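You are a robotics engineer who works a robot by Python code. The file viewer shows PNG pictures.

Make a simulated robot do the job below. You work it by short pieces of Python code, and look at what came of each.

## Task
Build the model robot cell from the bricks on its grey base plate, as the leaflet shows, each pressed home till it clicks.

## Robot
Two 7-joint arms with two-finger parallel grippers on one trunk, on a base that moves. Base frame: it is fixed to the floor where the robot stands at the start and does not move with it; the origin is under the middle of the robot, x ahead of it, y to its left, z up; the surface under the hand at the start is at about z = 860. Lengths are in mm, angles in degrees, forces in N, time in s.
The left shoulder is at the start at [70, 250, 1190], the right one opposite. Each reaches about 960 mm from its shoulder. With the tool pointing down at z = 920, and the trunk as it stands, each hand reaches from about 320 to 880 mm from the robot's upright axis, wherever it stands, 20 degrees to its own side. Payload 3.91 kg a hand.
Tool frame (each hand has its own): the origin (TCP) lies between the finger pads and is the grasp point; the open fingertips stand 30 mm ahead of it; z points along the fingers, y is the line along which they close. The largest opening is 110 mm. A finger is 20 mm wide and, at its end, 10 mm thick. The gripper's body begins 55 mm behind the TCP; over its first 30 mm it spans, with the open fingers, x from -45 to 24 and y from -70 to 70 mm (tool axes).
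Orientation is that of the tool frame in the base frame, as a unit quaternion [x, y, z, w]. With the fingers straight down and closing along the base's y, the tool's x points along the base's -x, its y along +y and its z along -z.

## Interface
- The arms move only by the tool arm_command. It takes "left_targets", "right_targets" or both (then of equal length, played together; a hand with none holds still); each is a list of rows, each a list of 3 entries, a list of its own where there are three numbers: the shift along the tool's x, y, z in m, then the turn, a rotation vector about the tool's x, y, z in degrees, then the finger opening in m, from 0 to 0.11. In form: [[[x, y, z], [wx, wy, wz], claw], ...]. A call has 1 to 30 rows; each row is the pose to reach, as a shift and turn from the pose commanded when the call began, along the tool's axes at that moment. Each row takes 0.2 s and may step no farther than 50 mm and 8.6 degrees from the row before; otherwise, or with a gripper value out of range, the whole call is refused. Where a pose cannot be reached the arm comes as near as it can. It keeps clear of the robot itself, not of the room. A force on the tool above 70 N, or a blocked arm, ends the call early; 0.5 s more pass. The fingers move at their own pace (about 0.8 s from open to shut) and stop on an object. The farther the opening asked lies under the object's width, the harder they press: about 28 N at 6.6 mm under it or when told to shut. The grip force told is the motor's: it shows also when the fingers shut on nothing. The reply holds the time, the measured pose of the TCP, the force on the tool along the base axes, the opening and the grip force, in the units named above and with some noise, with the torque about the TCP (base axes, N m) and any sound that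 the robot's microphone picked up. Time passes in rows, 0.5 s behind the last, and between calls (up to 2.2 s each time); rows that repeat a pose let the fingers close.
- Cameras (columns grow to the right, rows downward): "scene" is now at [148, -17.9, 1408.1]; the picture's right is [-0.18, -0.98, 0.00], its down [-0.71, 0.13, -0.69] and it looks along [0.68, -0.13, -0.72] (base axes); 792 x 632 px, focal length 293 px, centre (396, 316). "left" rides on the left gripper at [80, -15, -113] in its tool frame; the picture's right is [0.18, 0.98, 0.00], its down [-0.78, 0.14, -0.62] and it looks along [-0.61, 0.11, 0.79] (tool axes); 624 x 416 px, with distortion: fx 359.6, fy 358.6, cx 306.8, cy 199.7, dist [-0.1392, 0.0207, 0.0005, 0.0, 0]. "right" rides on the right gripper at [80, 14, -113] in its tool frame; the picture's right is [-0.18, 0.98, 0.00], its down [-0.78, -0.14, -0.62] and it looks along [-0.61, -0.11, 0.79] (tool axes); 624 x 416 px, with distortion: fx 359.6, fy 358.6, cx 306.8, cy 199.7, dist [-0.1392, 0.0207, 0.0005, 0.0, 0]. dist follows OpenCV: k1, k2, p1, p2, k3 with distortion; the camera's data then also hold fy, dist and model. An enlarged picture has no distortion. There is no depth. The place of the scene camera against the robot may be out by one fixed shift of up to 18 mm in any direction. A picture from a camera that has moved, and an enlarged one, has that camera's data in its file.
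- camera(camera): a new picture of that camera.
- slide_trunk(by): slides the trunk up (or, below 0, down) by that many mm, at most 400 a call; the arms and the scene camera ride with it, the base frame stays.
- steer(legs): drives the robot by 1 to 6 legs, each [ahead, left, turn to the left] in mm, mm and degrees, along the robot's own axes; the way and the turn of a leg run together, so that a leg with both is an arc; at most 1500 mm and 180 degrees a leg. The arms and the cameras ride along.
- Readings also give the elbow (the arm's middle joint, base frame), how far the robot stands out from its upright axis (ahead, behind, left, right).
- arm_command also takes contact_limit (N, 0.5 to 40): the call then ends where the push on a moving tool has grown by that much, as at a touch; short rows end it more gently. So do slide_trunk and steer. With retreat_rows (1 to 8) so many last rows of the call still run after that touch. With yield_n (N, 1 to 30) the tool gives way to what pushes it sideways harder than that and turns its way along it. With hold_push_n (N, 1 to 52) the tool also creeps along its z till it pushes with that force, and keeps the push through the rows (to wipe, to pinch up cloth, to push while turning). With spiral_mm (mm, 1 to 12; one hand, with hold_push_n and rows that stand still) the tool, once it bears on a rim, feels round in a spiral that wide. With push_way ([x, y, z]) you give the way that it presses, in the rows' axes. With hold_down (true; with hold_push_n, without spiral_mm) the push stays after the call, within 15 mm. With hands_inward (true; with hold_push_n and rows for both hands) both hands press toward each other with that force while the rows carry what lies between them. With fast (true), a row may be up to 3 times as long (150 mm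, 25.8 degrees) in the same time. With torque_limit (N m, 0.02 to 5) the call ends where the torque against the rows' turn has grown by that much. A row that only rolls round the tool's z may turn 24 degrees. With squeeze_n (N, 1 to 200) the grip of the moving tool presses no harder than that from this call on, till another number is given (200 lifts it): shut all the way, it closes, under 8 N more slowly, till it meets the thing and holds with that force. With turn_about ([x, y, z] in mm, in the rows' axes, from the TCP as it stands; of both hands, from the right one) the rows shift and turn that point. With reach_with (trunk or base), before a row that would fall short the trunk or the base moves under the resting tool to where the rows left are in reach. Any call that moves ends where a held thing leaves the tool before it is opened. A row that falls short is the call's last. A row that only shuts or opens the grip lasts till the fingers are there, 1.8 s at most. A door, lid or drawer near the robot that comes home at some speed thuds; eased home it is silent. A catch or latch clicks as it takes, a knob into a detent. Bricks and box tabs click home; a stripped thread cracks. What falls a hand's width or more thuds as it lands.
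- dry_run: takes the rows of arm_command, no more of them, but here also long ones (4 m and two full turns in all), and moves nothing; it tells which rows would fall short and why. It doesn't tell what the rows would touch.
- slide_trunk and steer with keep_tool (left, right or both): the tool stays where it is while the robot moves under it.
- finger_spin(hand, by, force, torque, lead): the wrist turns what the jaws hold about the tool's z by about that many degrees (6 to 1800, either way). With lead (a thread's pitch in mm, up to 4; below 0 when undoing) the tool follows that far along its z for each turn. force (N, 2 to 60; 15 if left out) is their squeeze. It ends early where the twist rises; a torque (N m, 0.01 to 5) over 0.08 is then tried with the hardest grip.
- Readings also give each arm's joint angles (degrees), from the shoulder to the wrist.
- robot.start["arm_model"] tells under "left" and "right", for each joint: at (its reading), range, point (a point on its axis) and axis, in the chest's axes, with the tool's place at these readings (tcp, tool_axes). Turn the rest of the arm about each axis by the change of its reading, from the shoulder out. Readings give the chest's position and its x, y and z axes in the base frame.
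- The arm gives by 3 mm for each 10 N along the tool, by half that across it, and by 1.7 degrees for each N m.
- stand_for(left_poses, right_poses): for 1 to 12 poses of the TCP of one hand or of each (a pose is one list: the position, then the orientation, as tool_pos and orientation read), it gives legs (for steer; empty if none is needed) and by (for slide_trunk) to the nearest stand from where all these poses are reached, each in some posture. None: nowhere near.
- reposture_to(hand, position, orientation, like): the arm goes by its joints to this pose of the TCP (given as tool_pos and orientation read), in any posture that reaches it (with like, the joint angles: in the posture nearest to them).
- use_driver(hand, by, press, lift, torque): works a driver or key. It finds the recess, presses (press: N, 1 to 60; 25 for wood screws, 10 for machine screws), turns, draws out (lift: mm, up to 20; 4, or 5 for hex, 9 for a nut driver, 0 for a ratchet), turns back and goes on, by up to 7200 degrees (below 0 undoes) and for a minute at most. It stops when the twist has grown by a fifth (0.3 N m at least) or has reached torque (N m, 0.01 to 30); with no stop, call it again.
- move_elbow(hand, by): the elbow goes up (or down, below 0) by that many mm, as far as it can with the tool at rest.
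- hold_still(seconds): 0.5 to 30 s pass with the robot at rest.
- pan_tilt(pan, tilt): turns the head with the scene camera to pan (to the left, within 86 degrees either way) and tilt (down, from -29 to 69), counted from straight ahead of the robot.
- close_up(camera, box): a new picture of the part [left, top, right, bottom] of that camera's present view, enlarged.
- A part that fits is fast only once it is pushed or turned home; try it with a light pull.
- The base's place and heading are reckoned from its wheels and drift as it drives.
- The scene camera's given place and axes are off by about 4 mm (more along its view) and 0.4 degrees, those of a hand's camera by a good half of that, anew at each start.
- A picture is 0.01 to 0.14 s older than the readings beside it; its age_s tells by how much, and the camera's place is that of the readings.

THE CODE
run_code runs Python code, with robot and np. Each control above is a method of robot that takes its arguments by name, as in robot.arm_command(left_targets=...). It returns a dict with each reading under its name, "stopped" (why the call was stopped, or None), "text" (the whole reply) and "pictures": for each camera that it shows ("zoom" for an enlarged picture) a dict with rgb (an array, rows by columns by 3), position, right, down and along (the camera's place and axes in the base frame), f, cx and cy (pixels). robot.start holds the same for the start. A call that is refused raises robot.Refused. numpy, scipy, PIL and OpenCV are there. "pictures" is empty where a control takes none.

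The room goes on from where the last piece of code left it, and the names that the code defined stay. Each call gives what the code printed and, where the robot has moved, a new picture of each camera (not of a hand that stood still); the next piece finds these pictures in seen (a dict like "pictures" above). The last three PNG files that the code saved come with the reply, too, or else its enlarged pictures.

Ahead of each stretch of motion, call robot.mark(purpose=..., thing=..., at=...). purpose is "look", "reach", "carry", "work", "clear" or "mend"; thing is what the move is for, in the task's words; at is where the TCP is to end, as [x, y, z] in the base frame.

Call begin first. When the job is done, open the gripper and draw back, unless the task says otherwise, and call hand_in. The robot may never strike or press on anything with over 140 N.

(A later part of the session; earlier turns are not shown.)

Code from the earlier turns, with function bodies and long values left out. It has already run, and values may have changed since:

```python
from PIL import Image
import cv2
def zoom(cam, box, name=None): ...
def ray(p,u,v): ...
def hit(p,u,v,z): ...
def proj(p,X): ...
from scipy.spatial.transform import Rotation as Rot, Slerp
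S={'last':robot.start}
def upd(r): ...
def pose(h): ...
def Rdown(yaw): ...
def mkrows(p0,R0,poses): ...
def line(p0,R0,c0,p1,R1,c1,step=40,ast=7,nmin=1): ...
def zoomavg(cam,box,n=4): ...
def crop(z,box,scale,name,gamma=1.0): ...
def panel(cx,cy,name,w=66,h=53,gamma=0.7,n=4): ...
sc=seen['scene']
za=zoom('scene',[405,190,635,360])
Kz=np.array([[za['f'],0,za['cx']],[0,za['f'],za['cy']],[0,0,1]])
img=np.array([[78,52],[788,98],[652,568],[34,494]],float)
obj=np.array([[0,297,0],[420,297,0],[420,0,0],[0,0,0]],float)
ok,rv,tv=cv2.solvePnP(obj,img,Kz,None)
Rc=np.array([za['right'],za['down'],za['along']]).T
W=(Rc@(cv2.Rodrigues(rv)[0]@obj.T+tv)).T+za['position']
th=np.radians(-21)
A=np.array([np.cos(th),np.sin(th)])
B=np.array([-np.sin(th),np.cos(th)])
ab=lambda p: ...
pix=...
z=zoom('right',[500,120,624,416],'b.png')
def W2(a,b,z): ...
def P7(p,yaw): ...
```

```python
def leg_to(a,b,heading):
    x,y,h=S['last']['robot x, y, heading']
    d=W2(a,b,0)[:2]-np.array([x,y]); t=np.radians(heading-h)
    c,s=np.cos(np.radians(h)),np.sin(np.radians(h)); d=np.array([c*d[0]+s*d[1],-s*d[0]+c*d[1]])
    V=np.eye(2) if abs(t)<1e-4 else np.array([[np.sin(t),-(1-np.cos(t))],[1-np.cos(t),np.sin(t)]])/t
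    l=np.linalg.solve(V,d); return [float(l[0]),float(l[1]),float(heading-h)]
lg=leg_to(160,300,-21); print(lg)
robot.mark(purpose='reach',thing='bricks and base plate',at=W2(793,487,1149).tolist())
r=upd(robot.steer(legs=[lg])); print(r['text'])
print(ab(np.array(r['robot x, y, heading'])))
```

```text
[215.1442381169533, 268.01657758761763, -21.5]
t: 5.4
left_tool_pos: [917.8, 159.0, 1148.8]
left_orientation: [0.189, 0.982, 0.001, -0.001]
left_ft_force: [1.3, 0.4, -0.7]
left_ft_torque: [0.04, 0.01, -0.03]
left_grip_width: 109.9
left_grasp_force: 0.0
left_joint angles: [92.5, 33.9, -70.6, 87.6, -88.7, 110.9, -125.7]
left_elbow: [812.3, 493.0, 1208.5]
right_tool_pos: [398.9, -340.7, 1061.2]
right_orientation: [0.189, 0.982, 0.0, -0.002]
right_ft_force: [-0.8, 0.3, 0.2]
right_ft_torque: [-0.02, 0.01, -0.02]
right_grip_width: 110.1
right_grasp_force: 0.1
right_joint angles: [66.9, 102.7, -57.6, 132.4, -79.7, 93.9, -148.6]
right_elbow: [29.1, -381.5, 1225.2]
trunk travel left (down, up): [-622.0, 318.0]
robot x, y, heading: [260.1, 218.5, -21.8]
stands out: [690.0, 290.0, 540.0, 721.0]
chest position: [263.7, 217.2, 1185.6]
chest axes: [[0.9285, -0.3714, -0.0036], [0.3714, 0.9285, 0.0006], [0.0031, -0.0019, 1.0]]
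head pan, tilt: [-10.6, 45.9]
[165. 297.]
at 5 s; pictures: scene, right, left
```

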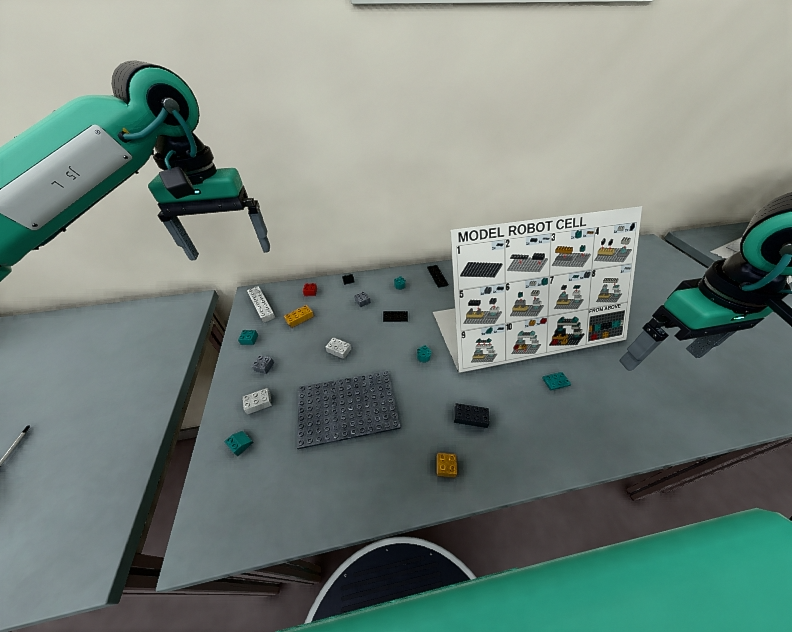

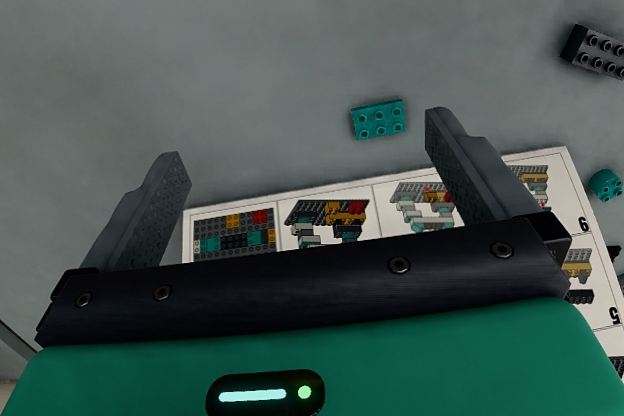

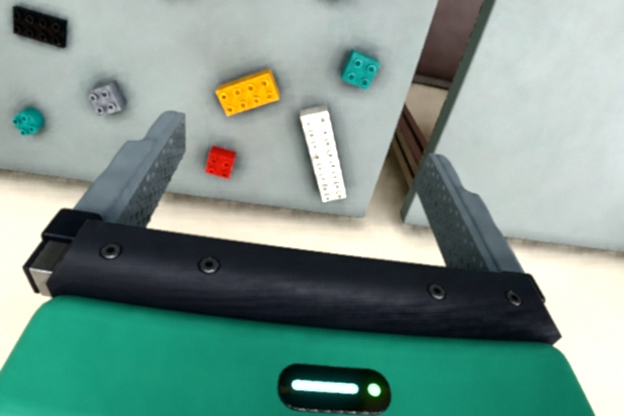

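```python
sc=seen['scene']; SC1=dict(seen)
z1=zoomavg('scene',[380,245,512,350],3); Image.fromarray(z1['rgb']).save('a.png')
z2=zoom('scene',[600,190,732,295],'b.png')
z3=zoomavg('scene',[283,355,415,460],3); Image.fromarray(z3['rgb']).save('c.png')
for n,uv,zz in [('k26',(437,276),866),('standcorner',(433,311),861),('leaf_bl',(459,372),861),('leaf_br',(626,340),861),('tab_bl',(231,286),860),('tab_b',(420,264),860),('tab_br',(652,235),860),('tab_fl',(156,588),860)]:
    print(n,ab(hit(sc,*uv,zz)))
```

```text
k26 [957.  25.]
standcorner [824.  76.]
leaf_bl [632.  73.]
leaf_br [ 639. -349.]
tab_bl [1037.  615.]
tab_b [1032.   57.]
tab_br [1037. -789.]
tab_fl [385. 597.]
at 5 s; pictures: a.png, b.png, c.png
```

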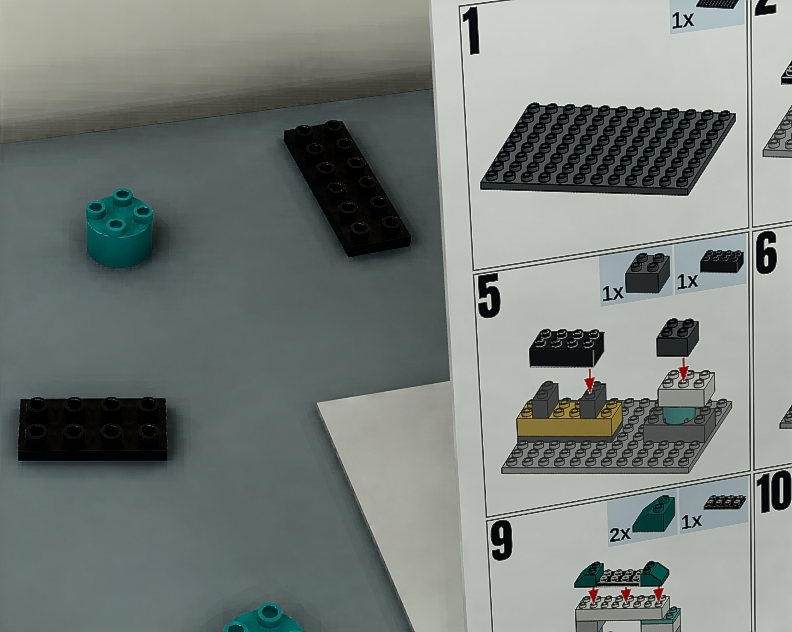

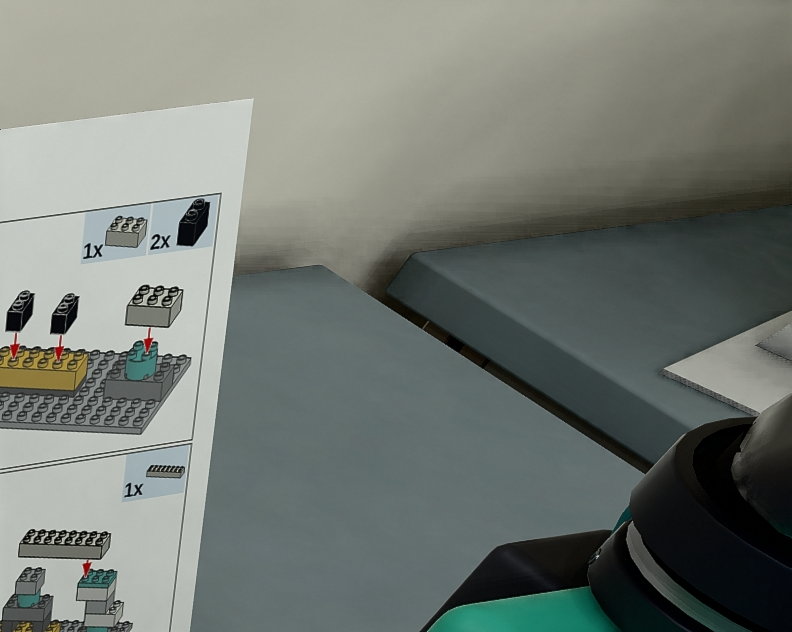

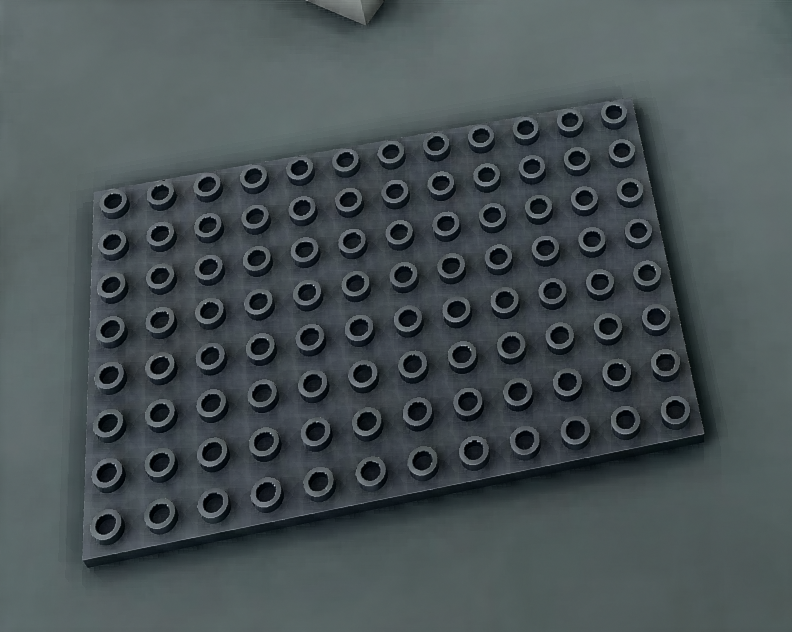

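```python
from scipy.optimize import least_squares
AM=robot.start['arm_model']
def fk(h,q,chest_p=None,chest_R=None):
    m=AM[h]; R=np.eye(3); t=np.zeros(3); pts=[]; axs=[]
    for i in range(7):
        p=np.array(m['point'][i]); a=np.array(m['axis'][i]); a=a/np.linalg.norm(a)
        pts.append(R@p+t); axs.append(R@a)
        Ri=Rot.from_rotvec(a*np.radians(q[i]-m['at'][i])).as_matrix()
        t=R@(p-Ri@p)+t; R=R@Ri
    tcp=R@np.array(m['tcp'])+t; T=R@np.array(m['tool_axes']).T
    pts=np.array(pts); axs=np.array(axs)
    if chest_p is not None:
        pts=pts@chest_R.T+chest_p; tcp=chest_R@tcp+chest_p; T=chest_R@T; axs=axs@chest_R.T
    return tcp,T,pts,axs
def chest():
    r=S['last']; return np.array(r['chest position']),np.array(r['chest axes']).T
for h in ('left','right'):
    q=S['last'][h+'_joint angles']; tcp,T,pts,ax=fk(h,q,*chest())
    print(h,tcp.round(1),S['last'][h+'_tool_pos'],Rot.from_matrix(T).as_quat().round(3),pts.round(),S['last'][h+'_elbow'])
    print(np.linalg.norm(pts[3]-pts[1]),np.linalg.norm(pts[5]-pts[3]))
    print(fk(h,[0,0,0,2,0,0,0])[2].round())
def ik(h,p,R,cp,cR,q0,elbow_w=None,reg=0.002):
    rg=np.array(AM[h]['range']); q0=np.clip(q0,rg[:,0]+1,rg[:,1]-1)
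    Rm=R.as_matrix()
    def f(q):
        tcp,T,pts,_=fk(h,q,cp,cR)
        e=[*(tcp-p),*(Rot.from_matrix(Rm.T@T).as_rotvec()*300),*(reg*(q-q0))]
        if elbow_w: e.append(elbow_w*(pts[3][2]-2200))
        return e
    s=least_squares(f,q0,bounds=(rg[:,0],rg[:,1]),max_nfev=60)
    return s.x,np.linalg.norm(s.fun[:6])
def stand(a,b,hd,z):
    Rz=Rot.from_euler('z',hd-21,degrees=True).as_matrix()
    return W2(a,b,z)+Rz@np.array([4,0,0]),Rz
```

```text
left [ 914.3  160.6 1149.9] [917.8, 159.0, 1148.8] [0.189 0.982 0.    0.   ] [[ 389.  355. 1186.]
 [ 417.  426. 1186.]
 [ 535.  451. 1190.]
 [ 812.  491. 1208.]
 [ 858.  389. 1250.]
 [ 914.  160. 1340.]
 [ 914.  161. 1285.]] [812.3, 493.0, 1208.5]
400.4805549249511 370.5312245025328
[[  65.  175.    0.]
 [  65.  250.    0.]
 [  66.  250. -120.]
 [  87.  250. -399.]
 [  72.  250. -519.]
 [  81.  250. -770.]
 [  83.  250. -825.]]
right [ 395.1 -339.  1062.3] [398.9, -340.7, 1061.2] [ 0.189  0.982  0.    -0.   ] [[ 260.   31. 1186.]
 [ 232.  -39. 1186.]
 [ 166. -138. 1196.]
 [  28. -382. 1224.]
 [ 148. -381. 1235.]
 [ 395. -339. 1252.]
 [ 395. -339. 1197.]] [29.1, -381.5, 1225.2]
400.51596982113546 370.5376490618655
[[  65. -174.    1.]
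 [  65. -249.    1.]
 [  66. -250. -119.]
 [  87. -250. -399.]
 [  72. -250. -518.]
 [  81. -250. -770.]
 [  84. -250. -825.]]
at 5 s; pictures: none, as the robot has not moved
```

```python
def toab(P):
    P=np.atleast_2d(P); return np.c_[P[:,:2]@A,P[:,:2]@B,P[:,2]]
LEAF=dict(a0=630,a1=780,z0=862,z1=1123,b0=-350,b1=80)
def leafdist(P):
    Q=toab(P); L=LEAF
    d=np.array([L['a1']-L['a0'],L['z1']-L['z0']],float); n=np.linalg.norm(d); d/=n
    rel=Q[:,[0,2]]-[L['a0'],L['z0']]; s=np.clip(rel@d,0,n)
    e=np.linalg.norm(rel-s[:,None]*d,axis=1); eb=np.maximum(0,np.maximum(Q[:,1]-L['b1'],L['b0']-Q[:,1]))
    return np.hypot(e,eb)
def armclear(pts):
    t=np.linspace(0,1,25)[:,None]
    return min(leafdist(pts[1]+(pts[3]-pts[1])*t).min(),leafdist(pts[3]+(pts[5]-pts[3])*t).min())
def family(h,p,R,cp,cR,n=14,seed=0):
    rs=np.random.RandomState(seed); rg=np.array(AM[h]['range']); out=[]
    for i in range(n):
        q0=np.array([rs.uniform(0,140),rs.uniform(10,110),rs.uniform(-120,10),rs.uniform(30,110),rs.uniform(-130,0),rs.uniform(20,100),rs.uniform(-150,150)])
        q,e=ik(h,p,R,cp,cR,q0)
        if e<1: out.append(q)
    return out
def Rt(yaw): return Rdown(yaw-21)
import time; t0=time.time()
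for hd,zc in [(0,1300),(30,1350),(40,1350),(40,1420),(55,1420)]:
    cp,cR=stand(185,190,hd,zc); print('stand',hd,zc)
    for (a,b,z,yaw) in [(957,25,892,0),(957,-200,895,-30),(880,-200,895,-30),(970,-330,895,-30),(592,321,900,-90),(592,321,1080,-90),(570,-118,892,-90)]:
        F=family('right',W2(a,b,z),Rt(yaw),cp,cR,n=6)
        print('  ',(a,b,z,yaw),[(int(fk('right',q,cp,cR)[2][3][2]),int(armclear(fk('right',q,cp,cR)[2]))) for q in F], F[0].round() if F else None)
print(time.time()-t0)
```

```text
stand 0 1300
   (957, 25, 892, 0) [(1174, 9), (1201, 24), (1195, 20)] [  71.   12.  -85.   38. -102.   76. -153.]
   (957, -200, 895, -30) [(1177, 8), (1203, 21), (1195, 17)] [  69.   27.  -78.   34. -102.   76. -143.]
   (880, -200, 895, -30) [(1176, 6), (1219, 5), (1207, 4)] [  66.   42.  -80.   63. -103.   76. -129.]
   (970, -330, 895, -30) [] None
   (592, 321, 900, -90) [(1109, 144), (1009, 156), (1228, 162), (1001, 159), (1148, 147), (1158, 148)] [  61.    1.  -94.   95. -119.   88.    5.]
   (592, 321, 1080, -90) [(1239, 174), (1288, 208), (1316, 230), (1288, 207)] [ 81.   1. -87. 103. -98.  95.  12.]
   (570, -118, 892, -90) [(1181, 161), (1207, 161), (1242, 161), (1198, 161), (1199, 161), (1192, 161)] [  45.   67.  -79.  126. -122.   76.  -29.]
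stand 30 1350
   (957, 25, 892, 0) [(1229, 51), (1264, 72), (1223, 47)] [  55.   60.  -78.   72. -101.   67. -137.]
   (957, -200, 895, -30) [(1259, 52), (1288, 67), (1263, 54)] [  42.   74.  -69.   63.  -89.   62. -133.]
   (880, -200, 895, -30) [(1305, 32), (1317, 36), (1309, 34)] [  38.   84.  -75.   81.  -89.   53. -124.]
   (970, -330, 895, -30) [(1240, 47), (1267, 62), (1249, 52)] [  37.   71.  -61.   39.  -83.   65. -158.]
   (592, 321, 900, -90) [(1121, 72), (987, 146), (1253, 112), (987, 146), (1127, 71), (1162, 69)] [  48.   33.  -84.  112. -129.   87.   19.]
   (592, 321, 1080, -90) [(1222, 104), (1317, 191), (1287, 165), (1282, 160)] [  67.   34.  -80.  125. -107.   98.   28.]
   (570, -118, 892, -90) [(1373, 161), (1357, 161), (1363, 161), (1357, 161), (1364, 161), (1371, 161)] [  33.   97. -100.  131. -143.   41.   -1.]
stand 40 1350
   (957, 25, 892, 0) [(1265, 74), (1290, 88), (1259, 70)] [  45.   74.  -75.   79.  -96.   61. -135.]
   (957, -200, 895, -30) [(1320, 84), (1325, 87), (1321, 85)] [  34.   87.  -78.   67.  -72.   50. -137.]
   (880, -200, 895, -30) [(1363, 52), (1424, 81), (1424, 81), (1424, 81), (1357, 50), (1363, 52)] [  40.   95.  -91.   83.  -76.   40. -129.]
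   (970, -330, 895, -30) [(1291, 78), (1300, 84), (1293, 79)] [  22.   83.  -71.   42.  -54.   54. -164.]
   (592, 321, 900, -90) [(1131, 49), (981, 141), (1263, 114), (981, 141), (1169, 53), (1163, 50)] [  43.   43.  -80.  119. -130.   86.   24.]
   (592, 321, 1080, -90) [(1222, 100), (1334, 198), (1264, 142), (1267, 144)] [  63.   46.  -76.  132. -107.   98.   33.]
   (570, -118, 892, -90) [(1407, 161), (1379, 161), (1391, 161), (1379, 161), (1401, 161), (1390, 161)] [  35.  103. -115.  131. -159.   32.   16.]
stand 40 1420
   (957, 25, 892, 0) [(1296, 87), (1327, 104), (1299, 89)] [  40.   68.  -75.   70.  -97.   55. -138.]
   (957, -200, 895, -30) [(1333, 90), (1351, 101), (1339, 94)] [  23.   78.  -69.   57.  -72.   47. -141.]
   (880, -200, 895, -30) [(1386, 60), (1390, 61), (1387, 60)] [  26.   87.  -84.   75.  -72.   35. -132.]
   (970, -330, 895, -30) [(1275, 72), (1284, 78), (1280, 75)] [  17.   69.  -54.   25.  -65.   58. -170.]
   (592, 321, 900, -90) [(1172, 88), (1053, 167), (1289, 136), (1053, 167), (1212, 95), (1200, 91)] [  37.   41.  -81.  110. -136.   79.   21.]
   (592, 321, 1080, -90) [(1252, 131), (1373, 226), (1292, 168), (1285, 162)] [  54.   46.  -78.  129. -118.   94.   29.]
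   (570, -118, 892, -90) [] None
stand 55 1420
   (957, 25, 892, 0) [(1375, 127), (1382, 130), (1377, 128)] [  27.   85.  -81.   76.  -78.   37. -141.]
   (957, -200, 895, -30) [(1388, 127), (1388, 128), (1388, 127)] [   9.   88.  -90.   57.  -17.   32. -170.]
   (880, -200, 895, -30) [(1422, 76), (1425, 84), (1426, 83), (1424, 77), (1424, 77)] [  64.   97. -144.   74.  -30.   22. -162.]
   (970, -330, 895, -30) [(1254, 76), (1260, 77)] [   2.   67. -147.   11. -121.  -61.  -14.]
   (592, 321, 900, -90) [(1212, 84), (1297, 148), (1324, 177), (1063, 170), (1244, 98), (1226, 88)] [  28.   56.  -76.  119. -139.   73.   31.]
   (592, 321, 1080, -90) [(1291, 165), (1382, 233), (1387, 236), (1326, 191), (1310, 180)] [  45.   65.  -72.  139. -120.   88.   36.]
   (570, -118, 892, -90) [(1403, 161)] [   6.   90. -112.  119.  -32.  -32.  -97.]
61.93370699882507
at 5 s; pictures: none, as the robot has not moved
```

```python
def shoulder(h,cp,cR): return cR@np.array([65.3,250 if h=='left' else -250,0.5])+cp
def elbow_at(h,sh,wr,phi):
    d=wr-sh; L=np.linalg.norm(d); u=d/L
    if L>770: return None
    x=(400.5**2-370.5**2+L*L)/(2*L); rr=np.sqrt(max(0,400.5**2-x*x))
    up=np.array([0,0,1.])-u[2]*u; up/=np.linalg.norm(up)
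    out=np.cross(u,up)*(1 if h=='right' else -1)
    return sh+u*x+rr*(np.cos(np.radians(phi))*up+np.sin(np.radians(phi))*out)
def swivel(h,sh,el,wr):
    u=(wr-sh)/np.linalg.norm(wr-sh); up=np.array([0,0,1.])-u[2]*u; up/=np.linalg.norm(up)
    out=np.cross(u,up)*(1 if h=='right' else -1); e=el-sh
    return np.degrees(np.arctan2(e@out,e@up))
def clr(sh,el,wr):
    t=np.linspace(0,1,30)[:,None]
    return min(leafdist(sh+(el-sh)*t).min(),leafdist(el+(wr-el)*t).min())
for r_ in (robot.start,S['last']):
    cp,cR=np.array(r_['chest position']),np.array(r_['chest axes']).T
    for h in ('left','right'):
        pts=fk(h,r_[h+'_joint angles'],cp,cR)[2]; print(h,'swivel',swivel(h,pts[1],pts[3],pts[5]).round())
for a0,b0,hd,zc in [(185,190,45,1400),(185,190,45,1480),(185,230,55,1480),(185,150,60,1480),(185,100,45,1480)]:
    cp,cR=stand(a0,b0,hd,zc); sh=shoulder('right',cp,cR); print('stand',a0,b0,hd,zc,toab(sh).round())
    for (a,b,z) in [(957,25,892),(957,-200,895),(880,-100,895),(880,-250,895),(970,-330,895),(592,321,900),(592,321,1080),(570,-118,892),(685,140,895),(823,178,892)]:
        wr=W2(a,b,z+190); o=[]
        for phi in (0,30,60,75,90,110,130):
            el=elbow_at('right',sh,wr,phi); o.append(None if el is None else int(clr(sh,el,wr)))
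        print('   ',(a,b,z),int(np.linalg.norm(wr-sh)),o)
```

```text
left swivel 104.0
right swivel 111.0
left swivel 104.0
right swivel 90.0
stand 185 190 45 1400 [[ 411.   62. 1400.]]
    (957, 25, 892) 633 [146, 136, 105, 80, 49, 8, 3]
    (957, -200, 895) 683 [132, 113, 80, 59, 37, 9, 4]
    (880, -100, 895) 588 [87, 75, 49, 30, 10, 2, 4]
    (880, -250, 895) 645 [78, 62, 36, 21, 7, 4, 2]
    (970, -330, 895) 752 [103, 90, 70, 59, 48, 33, 21]
    (592, 321, 900) 442 [282, 273, 186, 133, 89, 73, 111]
    (592, 321, 1080) 341 [339, 339, 295, 248, 189, 93, 78]
    (570, -118, 892) 399 [161, 161, 161, 161, 161, 161, 161]
    (685, 140, 895) 425 [87, 81, 75, 75, 77, 80, 84]
    (823, 178, 892) 533 [104, 83, 50, 30, 8, 0, 10]
stand 185 190 45 1480 [[ 411.   62. 1480.]]
    (957, 25, 892) 677 [144, 136, 110, 91, 67, 35, 7]
    (957, -200, 895) 723 [127, 113, 88, 73, 57, 37, 20]
    (880, -100, 895) 634 [87, 76, 54, 38, 21, 3, 2]
    (880, -250, 895) 688 [77, 63, 42, 30, 18, 5, 3]
    (970, -330, 895) 789 [None, None, None, None, None, None, None]
    (592, 321, 900) 502 [282, 277, 203, 159, 125, 121, 156]
    (592, 321, 1080) 379 [339, 339, 305, 265, 216, 146, 134]
    (570, -118, 892) 465 [161, 161, 161, 161, 161, 161, 161]
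    (685, 140, 895) 487 [87, 83, 78, 79, 80, 83, 86]
    (823, 178, 892) 584 [105, 86, 55, 37, 18, 12, 23]
stand 185 230 55 1480 [[ 430.  143. 1480.]]
    (957, 25, 892) 671 [148, 135, 106, 85, 61, 30, 7]
    (957, -200, 895) 743 [118, 105, 84, 72, 60, 45, 32]
    (880, -100, 895) 646 [85, 72, 49, 34, 19, 5, 4]
    (880, -250, 895) 716 [71, 58, 40, 30, 20, 8, 0]
    (970, -330, 895) 820 [None, None, None, None, None, None, None]
    (592, 321, 900) 458 [282, 275, 195, 151, 123, 136, 175]
    (592, 321, 1080) 319 [339, 339, 299, 258, 212, 151, 162]
    (570, -118, 892) 496 [161, 161, 161, 161, 161, 161, 161]
    (685, 140, 895) 470 [87, 82, 82, 84, 85, 87, 87]
    (823, 178, 892) 561 [107, 87, 54, 35, 20, 25, 39]
stand 185 150 60 1480 [[ 436.   85. 1480.]]
    (957, 25, 892) 658 [152, 142, 115, 93, 67, 33, 3]
    (957, -200, 895) 713 [134, 118, 91, 74, 57, 35, 17]
    (880, -100, 895) 622 [90, 78, 54, 38, 21, 4, 2]
    (880, -250, 895) 682 [79, 65, 43, 30, 18, 6, 2]
    (970, -330, 895) 783 [None, None, None, None, None, None, None]
    (592, 321, 900) 482 [282, 281, 205, 158, 117, 107, 146]
    (592, 321, 1080) 352 [339, 339, 305, 264, 213, 140, 119]
    (570, -118, 892) 466 [161, 161, 161, 161, 161, 161, 161]
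    (685, 140, 895) 470 [87, 78, 76, 78, 81, 84, 87]
    (823, 178, 892) 563 [107, 88, 57, 38, 18, 11, 24]
stand 185 100 45 1480 [[ 411.  -28. 1480.]]
    (957, 25, 892) 678 [144, 140, 119, 100, 76, 42, 11]
    (957, -200, 895) 696 [139, 125, 97, 79, 59, 33, 11]
    (880, -100, 895) 617 [90, 83, 63, 47, 28, 5, 2]
    (880, -250, 895) 652 [84, 71, 49, 34, 19, 5, 4]
    (970, -330, 895) 748 [121, 108, 89, 77, 66, 51, 39]
    (592, 321, 900) 554 [282, 275, 205, 164, 128, 113, 139]
    (592, 321, 1080) 445 [339, 339, 306, 267, 220, 148, 116]
    (570, -118, 892) 438 [160, 161, 161, 161, 161, 161, 161]
    (685, 140, 895) 509 [87, 86, 74, 73, 74, 77, 82]
    (823, 178, 892) 609 [101, 84, 57, 41, 23, 0, 8]
at 5 s; pictures: none, as the robot has not moved
```

```python
z1=zoom('left',[270,100,426,204],'a.png')
z2=zoom('left',[0,0,156,104],'b.png')
z3=zoom('right',[310,70,466,174],'c.png')
for a0,b0,hd,zc in [(185,170,-25,1300),(185,60,-30,1350),(185,70,-45,1350),(185,0,-45,1400),(185,-60,-45,1400)]:
    cp,cR=stand(a0,b0,hd,zc); sh=shoulder('left',cp,cR); print('stand',a0,b0,hd,zc,toab(sh).round())
    for (a,b,z) in [(957,25,892),(957,-100,895),(957,-200,895),(880,-100,895),(880,-250,895),(970,-330,895),(592,321,1080),(935,521,895)]:
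        wr=W2(a,b,z+190); o=[]
        for phi in (0,30,60,75,90,110,130):
            el=elbow_at('left',sh,wr,phi); o.append(None if el is None else int(clr(sh,el,wr)))
        print('   ',(a,b,z),int(np.linalg.norm(wr-sh)),o)
```

```text
stand 185 170 -25 1300 [[ 353.  367. 1300.]]
    (957, 25, 892) 727 [87, 98, 103, 103, 102, 97, 90]
    (957, -100, 895) 793 [None, None, None, None, None, None, None]
    (957, -200, 895) 855 [None, None, None, None, None, None, None]
    (880, -100, 895) 736 [40, 45, 39, 30, 17, 2, 3]
    (880, -250, 895) 839 [None, None, None, None, None, None, None]
    (970, -330, 895) 955 [None, None, None, None, None, None, None]
    (592, 321, 1080) 244 [339, 339, 339, 339, 339, 339, 339]
    (935, 521, 895) 638 [432, 463, 468, 468, 468, 468, 465]
stand 185 60 -30 1350 [[ 370.  242. 1350.]]
    (957, 25, 892) 680 [119, 122, 116, 111, 105, 95, 84]
    (957, -100, 895) 729 [98, 102, 89, 75, 56, 27, 0]
    (957, -200, 895) 781 [None, None, None, None, None, None, None]
    (880, -100, 895) 668 [66, 73, 69, 59, 40, 10, 2]
    (880, -250, 895) 756 [37, 40, 35, 30, 23, 12, 2]
    (970, -330, 895) 870 [None, None, None, None, None, None, None]
    (592, 321, 1080) 249 [339, 339, 339, 339, 339, 339, 339]
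    (935, 521, 895) 683 [404, 438, 452, 453, 451, 443, 425]
stand 185 70 -45 1350 [[ 411.  198. 1350.]]
    (957, 25, 892) 632 [138, 140, 132, 125, 118, 106, 94]
    (957, -100, 895) 676 [126, 133, 121, 104, 81, 51, 33]
    (957, -200, 895) 725 [106, 112, 103, 89, 68, 34, 3]
    (880, -100, 895) 615 [78, 86, 84, 76, 56, 29, 19]
    (880, -250, 895) 700 [63, 71, 70, 63, 49, 15, 0]
    (970, -330, 895) 813 [None, None, None, None, None, None, None]
    (592, 321, 1080) 233 [339, 339, 339, 339, 339, 339, 339]
    (935, 521, 895) 670 [385, 416, 428, 428, 425, 415, 392]
stand 185 0 -45 1400 [[ 411.  128. 1400.]]
    (957, 25, 892) 640 [144, 142, 126, 115, 103, 85, 67]
    (957, -100, 895) 670 [136, 140, 126, 109, 81, 40, 5]
    (957, -200, 895) 710 [121, 127, 117, 103, 82, 45, 9]
    (880, -100, 895) 609 [84, 89, 84, 74, 54, 12, 0]
    (880, -250, 895) 680 [72, 80, 78, 72, 58, 25, 1]
    (970, -330, 895) 788 [None, None, None, None, None, None, None]
    (592, 321, 1080) 295 [339, 339, 339, 339, 339, 339, 339]
    (935, 521, 895) 727 [355, 382, 392, 390, 385, 371, 347]
stand 185 -60 -45 1400 [[ 411.   68. 1400.]]
    (957, 25, 892) 633 [146, 141, 120, 106, 90, 69, 51]
    (957, -100, 895) 652 [141, 143, 126, 106, 76, 28, 2]
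    (957, -200, 895) 685 [131, 136, 124, 108, 83, 38, 0]
    (880, -100, 895) 589 [87, 90, 82, 70, 47, 3, 3]
    (880, -250, 895) 648 [77, 85, 83, 75, 59, 20, 1]
    (970, -330, 895) 755 [100, 103, 95, 86, 75, 57, 39]
    (592, 321, 1080) 337 [339, 339, 339, 339, 339, 339, 339]
    (935, 521, 895) 761 [299, 316, 321, 320, 316, 306, 291]
at 5 s; pictures: a.png, b.png, c.png
```

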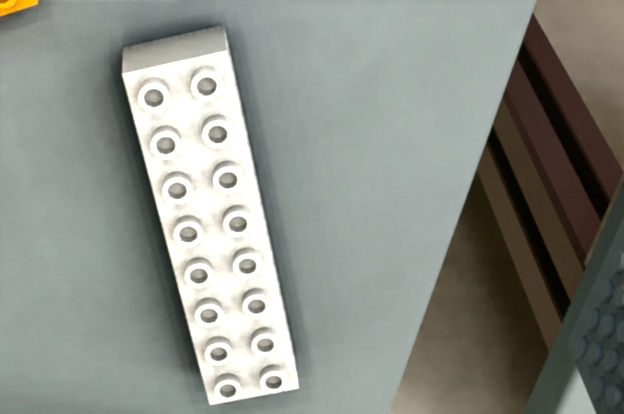

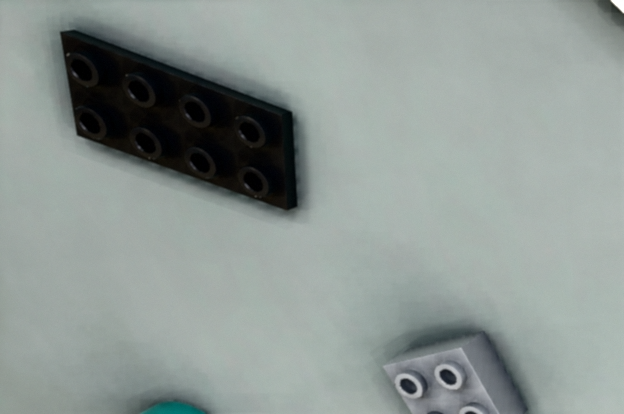

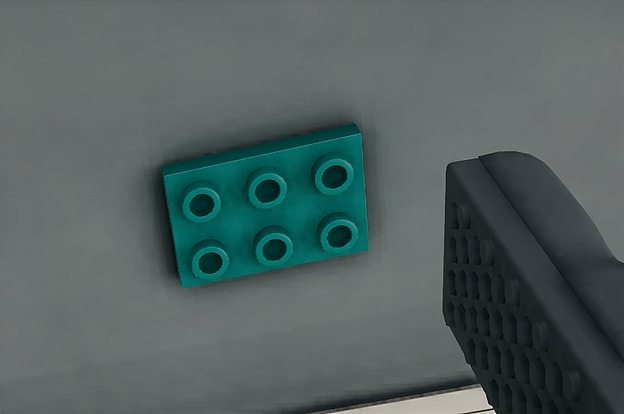

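```python
from scipy import ndimage as ndi
DIM=dict(ro=4.8,ri=3.2,hs=3.6,H=19.2,Hp=6.4,Hb=4.0,gap=0.1)
KIND={'base':(12,8,'Hb'),'b24':(4,2,'H'),'b26':(6,2,'H'),'b28':(8,2,'H'),'b23':(3,2,'H'),'b22':(2,2,'H'),'b12':(1,2,'H'),
      'p26':(6,2,'Hp'),'p24':(4,2,'Hp'),'p23':(3,2,'Hp'),'round':(2,2,'H'),'slope':(2,2,'H')}
def studs(kind):
    nx,ny,_=KIND[kind]
    s=np.array([[(i-(nx-1)/2)*16,(j-(ny-1)/2)*16] for i in range(nx) for j in range(ny)])
    if kind=='slope': s=s[s[:,0]<0]      # slope falls toward +x
    return s
def model(kind,D=None,nring=20,body=True,bottom=True):
    D=D or DIM; nx,ny,hk=KIND[kind]; H=D[hk]; P=[];T=[];N1=[];N2=[];G=[]
    def add(p,t,n1,n2,g): P.append(p);T.append(t);N1.append(n1);N2.append(n2);G.append(g)
    up=(0,0,1)
    for sx,sy in studs(kind):
        for k in range(nring):
            a=2*np.pi*(k+.5)/nring; c,s=np.cos(a),np.sin(a)
            add((sx+D['ro']*c,sy+D['ro']*s,H+D['hs']),(-s,c,0),up,up,0)
            add((sx+D['ri']*c,sy+D['ri']*s,H+D['hs']),(-s,c,0),up,up,1)
    def seg(p,q,n1,n2,g,sp=2.0):
        p=np.array(p,float);q=np.array(q,float);L=np.linalg.norm(q-p);n=max(2,int(L/sp))
        for t in (np.arange(n)+.5)/n: add(p+(q-p)*t,(q-p)/L,n1,n2,g)
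    X=nx*8-D['gap'];Y=ny*8-D['gap']
    if body:
      if kind=='round':
        for k in range(48):
            a=2*np.pi*k/48;c,s=np.cos(a),np.sin(a)
            add((X*c,X*s,H),(-s,c,0),up,up,2)
            if bottom and abs(((np.degrees(a))%90)-45)>18: add((X*c,X*s,0),(-s,c,0),(c,s,0),(c,s,0),3)
      elif kind=='slope':
        hl=D.get('hl',4.0); ns=(H-hl,0,X)
        seg((-X,-Y,H),(-X,Y,H),up,up,2); seg((0,-Y,H),(0,Y,H),up,up,2)
        seg((X,-Y,hl),(X,Y,hl),ns,(1,0,0),2)
        for sg in (-1,1):
            seg((-X,sg*Y,H),(0,sg*Y,H),up,up,2); seg((0,sg*Y,H),(X,sg*Y,hl),ns,(0,sg,0),2)
            seg((-X,sg*Y,0),(-X,sg*Y,H),(-1,0,0),(0,sg,0),4); seg((X,sg*Y,0),(X,sg*Y,hl),(1,0,0),(0,sg,0),4)
            if bottom: seg((-X,sg*Y,0),(X,sg*Y,0),(0,sg,0),(0,sg,0),3); seg((sg*X,-Y,0),(sg*X,Y,0),(sg,0,0),(sg,0,0),3)
      else:
        for sg in (-1,1):
            seg((-X,sg*Y,H),(X,sg*Y,H),up,up,2); seg((sg*X,-Y,H),(sg*X,Y,H),up,up,2)
            if bottom: seg((-X,sg*Y,0),(X,sg*Y,0),(0,sg,0),(0,sg,0),3); seg((sg*X,-Y,0),(sg*X,Y,0),(sg,0,0),(sg,0,0),3)
            for s2 in (-1,1): seg((sg*X,s2*Y,0),(sg*X,s2*Y,H),(sg,0,0),(0,s2,0),4)
    return dict(P=np.array(P,float),T=np.array(T,float),N1=np.array(N1,float),N2=np.array(N2,float),G=np.array(G))
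def prep(z,sig=1.0):
    key=('g',sig)
    if key not in z:
        im=np.sqrt(z['rgb'].astype(np.float32)/255+0.002)
        z[key]=(np.stack([ndi.gaussian_filter(im[...,c],sig,order=(0,1)) for c in range(3)]),np.stack([ndi.gaussian_filter(im[...,c],sig,order=(1,0)) for c in range(3)]))
    return z[key]
def gsample(z,uv,n,sig=1.0):
    gx,gy=prep(z,sig); co=[uv[...,1],uv[...,0]]; s=0
    for c in range(3):
        s=s+(ndi.map_coordinates(gx[c],co,order=1,cval=0)*n[...,0]+ndi.map_coordinates(gy[c],co,order=1,cval=0)*n[...,1])**2
    return np.sqrt(s)
PXOFF=0.5
def pj(z,X): return proj(z,X)-PXOFF
def visible(m,z,p,R):
    Pw=R.apply(m['P'])+p; v=z['position']-Pw; v/=np.linalg.norm(v,axis=1)[:,None]
    ok=((R.apply(m['N1'])*v).sum(1)>0.08)|((R.apply(m['N2'])*v).sum(1)>0.08)
    uv=pj(z,Pw); h,w=z['rgb'].shape[:2]
    ok&=(uv[:,0]>4)&(uv[:,0]<w-5)&(uv[:,1]>4)&(uv[:,1]<h-5)
    if z.get('occ') is not None: ok&=~z['occ'](Pw)
    return ok
def normals(m,z,p,R,ok):
    Pw=R.apply(m['P'][ok])+p; uv=pj(z,Pw); t=pj(z,Pw+0.05*R.apply(m['T'][ok]))-uv
    t/=np.linalg.norm(t,axis=1)[:,None]+1e-12
    return uv,np.c_[-t[:,1],t[:,0]],Pw
def match(m,z,p,R,rng_mm):
    ok=visible(m,z,p,R)
    if ok.sum()<5: return None
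    uv,n,Pw=normals(m,z,p,R,ok)
    ppm=z['f']/np.mean((Pw-z['position'])@z['along']); rng=max(1.5,rng_mm*ppm)
    s=np.arange(-np.ceil(rng*2),np.ceil(rng*2)+1)*0.5
    g=gsample(z,uv[:,None,:]+s[None,:,None]*n[:,None,:],np.broadcast_to(n[:,None,:],(len(n),len(s),2)),1.0)
    pk=(g[:,1:-1]>=g[:,:-2])&(g[:,1:-1]>=g[:,2:])
    sc=g[:,1:-1]*pk*np.exp(-0.5*(s[1:-1]/(0.7*rng))**2)
    i=sc.argmax(1)+1; r=np.arange(len(n)); a,b,c=g[r,i-1],g[r,i],g[r,i+1]
    off=s[i]+0.5*np.clip(0.5*(a-c)/np.minimum(a-2*b+c,-1e-9),-1,1)
    w=np.clip(b/0.012,0,1)*(sc.max(1)>0)
    return dict(ok=ok,tgt=uv+off[:,None]*n,n=n,w=w,ppm=ppm,off=off/ppm,g=b)
def fit(kind,zs,p,R,sig=(50,50,1e-3,1e-3,1e-3,30),rngs=(1.5,1.0,0.7,0.5,0.4),m=None,prior=None):
    m=m or model(kind); p0,R0=(np.array(p,float),R) if prior is None else prior; sig=np.array(sig,float)
    x=np.r_[np.array(p,float)-p0,(R*R0.inv()).as_rotvec(degrees=True)]
    get=lambda x:(p0+x[:3],Rot.from_rotvec(x[3:],degrees=True)*R0)
    for rg in rngs:
        Ms=[(z,match(m,z,*get(x),rg)) for z in zs]; Ms=[(z,M) for z,M in Ms if M]
        def res(x):
            p,R=get(x); return np.concatenate([((pj(z,R.apply(m['P'][M['ok']])+p)-M['tgt'])*M['n']).sum(1)/M['ppm'] for z,M in Ms])
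        w0=np.concatenate([M['w'] for z,M in Ms])
        for it in range(3):
            r0=res(x); J=np.stack([(res(x+1e-3*np.eye(6)[k])-r0)/1e-3 for k in range(6)],1)
            w=w0/(1+(r0/(0.4*rg))**2)/0.5**2
            Hs=J.T@(J*w[:,None])+np.diag(1/sig**2); x=x-np.linalg.solve(Hs,J.T@(w*r0)+x/sig**2)
    r0=res(x); p,R=get(x)
    return p,R,dict(n=int(w0.sum()),inl=round(float((w0*(abs(r0)<0.2)).sum()/len(w0)),2),med=round(float(np.median(abs(r0))),3),sd=np.sqrt(np.diag(np.linalg.inv(Hs))).round(2))
def coarse(kind,z,p,R,dxy=10,dyaw=90,st=0.5,ys=3,m=None):
    # brute force over x,y,yaw in the plane of the stud tops (rings + top outline)
    m=m or model(kind,nring=16); H=DIM[KIND[kind][2]]; best=(-1,)
    half=np.abs(m['P'][:,:2]).max()*1.45+dxy+4; g=np.arange(-half,half,st); maps={}
    for hh,grp in ((H+DIM['hs'],(0,1)),(H,(2,))):
        X,Y=np.meshgrid(g,g); Pw=np.c_[X.ravel()+p[0],Y.ravel()+p[1],np.full(X.size,p[2]+hh)]
        uv=pj(z,Pw).astype(np.float32).reshape(*X.shape,2)
        im=np.sqrt(z['rgb'].astype(np.float32)/255+0.002)
        ppm=z['f']/((p-z['position'])@z['along']); im=cv2.GaussianBlur(im,(0,0),max(0.3,0.4*st*ppm))
        w=cv2.remap(im,uv[...,0],uv[...,1],cv2.INTER_LINEAR,borderMode=cv2.BORDER_REPLICATE)
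        gx=cv2.Sobel(w,cv2.CV_32F,1,0);gy=cv2.Sobel(w,cv2.CV_32F,0,1)
        a=(gx*gx).sum(2);b=(gy*gy).sum(2);c=(gx*gy).sum(2);mag=np.sqrt(a+b)+1e-6; k=np.minimum(mag,0.35)/mag**2
        maps[grp]=(cv2.GaussianBlur((a-b)*k,(0,0),0.7),cv2.GaussianBlur(2*c*k,(0,0),0.7))
    n=int(dxy/st); c0=int(round(half/st))
    for yw in np.arange(-dyaw,dyaw+0.01,ys):
        Ry=Rot.from_euler('z',yw,degrees=True)*R; acc=np.zeros((2*n+1,2*n+1),np.float32)
        for grp,(C2,S2) in maps.items():
            sel=np.isin(m['G'],grp)&(abs(m['T'][:,2])<1e-6)&(m['P'][:,2]>H-0.1); Pp=Ry.apply(m['P'][sel]);Tt=Ry.apply(m['T'][sel])
            for q,t in zip(Pp,Tt):
                ix=int(round((q[0]+half)/st));iy=int(round((q[1]+half)/st))
                acc+=(t[1]**2-t[0]**2)*C2[iy-n:iy+n+1,ix-n:ix+n+1]-2*t[0]*t[1]*S2[iy-n:iy+n+1,ix-n:ix+n+1]
        i=np.unravel_index(acc.argmax(),acc.shape)
        if acc[i]>best[0]: best=(acc[i],np.array(p,float)+[(i[1]-n)*st,(i[0]-n)*st,0],Ry)
    return best[1],best[2]
def overlay(z,items,scale=2,gamma=0.7):
    im=(255*(z['rgb']/255.)**gamma).astype(np.uint8); im=cv2.resize(im,None,fx=scale,fy=scale,interpolation=cv2.INTER_CUBIC)
    for it in items:
        kind,p,R=it[:3]; col=it[3] if len(it)>3 else (255,0,255)
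        m=model(kind); ok=visible(m,z,p,R); uv=(pj(z,R.apply(m['P'][ok])+p)+0.5)*scale-0.5
        for u,v in uv: cv2.circle(im,(int(u*16),int(v*16)),14,col,-1,cv2.LINE_AA,4)
    return im
def save(im,name): Image.fromarray(im).save(name)
def Rz(y): return Rot.from_euler('z',y,degrees=True)
def yawof(R): v=R.apply([1,0,0]); return np.degrees(np.arctan2(v[1],v[0]))
def zoomat(cam,X,rad,ref=None,n=1,minw=None):
    # enlarged picture round the world point X, rad mm
    ref=ref or robot.camera(camera=cam)['pictures'][cam]
    u,v=proj(ref,X)[0]; d=(np.array(X)-ref['position'])@ref['along']; h,w=ref['rgb'].shape[:2]
    hh=max(rad*ref['f']/d,h/12); hh=min(hh,h/2); hw=hh*w/h
    u=np.clip(u,hw,w-hw); v=np.clip(v,hh,h-hh)
    return zoomavg(cam,[u-hw,v-hh,u+hw,v+hh],n)
ZT=860.
zs=zoomat('scene',W2(592,321,864),90,n=3)
p,R=coarse('base',zs,W2(595,319,ZT),Rz(69),dxy=12,dyaw=4,ys=1); print(toab(p),yawof(R))
p,R,inf=fit('base',[zs],p,R,sig=(50,50,20,1e-3,1e-3,30)); print(toab(p),yawof(R),inf)
save(overlay(zs,[('base',p,R)]),'a.png'); BASE_sc=(p,R)
pr=hit(seen['right'],379,119,866); zr=zoomat('right',pr,30,n=3)
p,R=coarse('p23',zr,np.r_[pr[:2],ZT],Rz(69)); p,R,inf=fit('p23',[zr],p,R,sig=(50,50,20,1e-3,1e-3,30)); print(toab(p),yawof(R),inf)
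save(overlay(zr,[('p23',p,R)]),'b.png'); TP=(p,R)
pl=hit(seen['left'],247,95,879); zl=zoomat('left',pl,35,n=3)
p,R=coarse('b24',zl,np.r_[pl[:2],ZT],Rz(69)); p,R,inf=fit('b24',[zl],p,R,sig=(50,50,20,1e-3,1e-3,30)); print(toab(p),yawof(R),inf)
save(overlay(zl,[('b24',p,R)]),'c.png'); Y24=(p,R)
```

```text
[[599.09268966 319.49989137 860.        ]] 69.0
[[601.96462565 319.76446289 855.01909818]] 69.24522226624757 {'n': 3822, 'inl': 0.44, 'med': 0.221, 'sd': array([0.07, 0.02, 0.13, 0.  , 0.  , 0.02])}
[[ 571.81473146 -121.40686876  857.00936283]] 71.27175278408458 {'n': 316, 'inl': 0.61, 'med': 0.171, 'sd': array([0.4 , 0.07, 0.78, 0.  , 0.  , 0.2 ])}
[[880.96452972 424.18603234 856.02242458]] 96.48878116338054 {'n': 462, 'inl': 0.65, 'med': 0.145, 'sd': array([0.21, 0.15, 0.6 , 0.  , 0.  , 0.12])}
at 5 s; pictures: a.png, b.png, c.png
```

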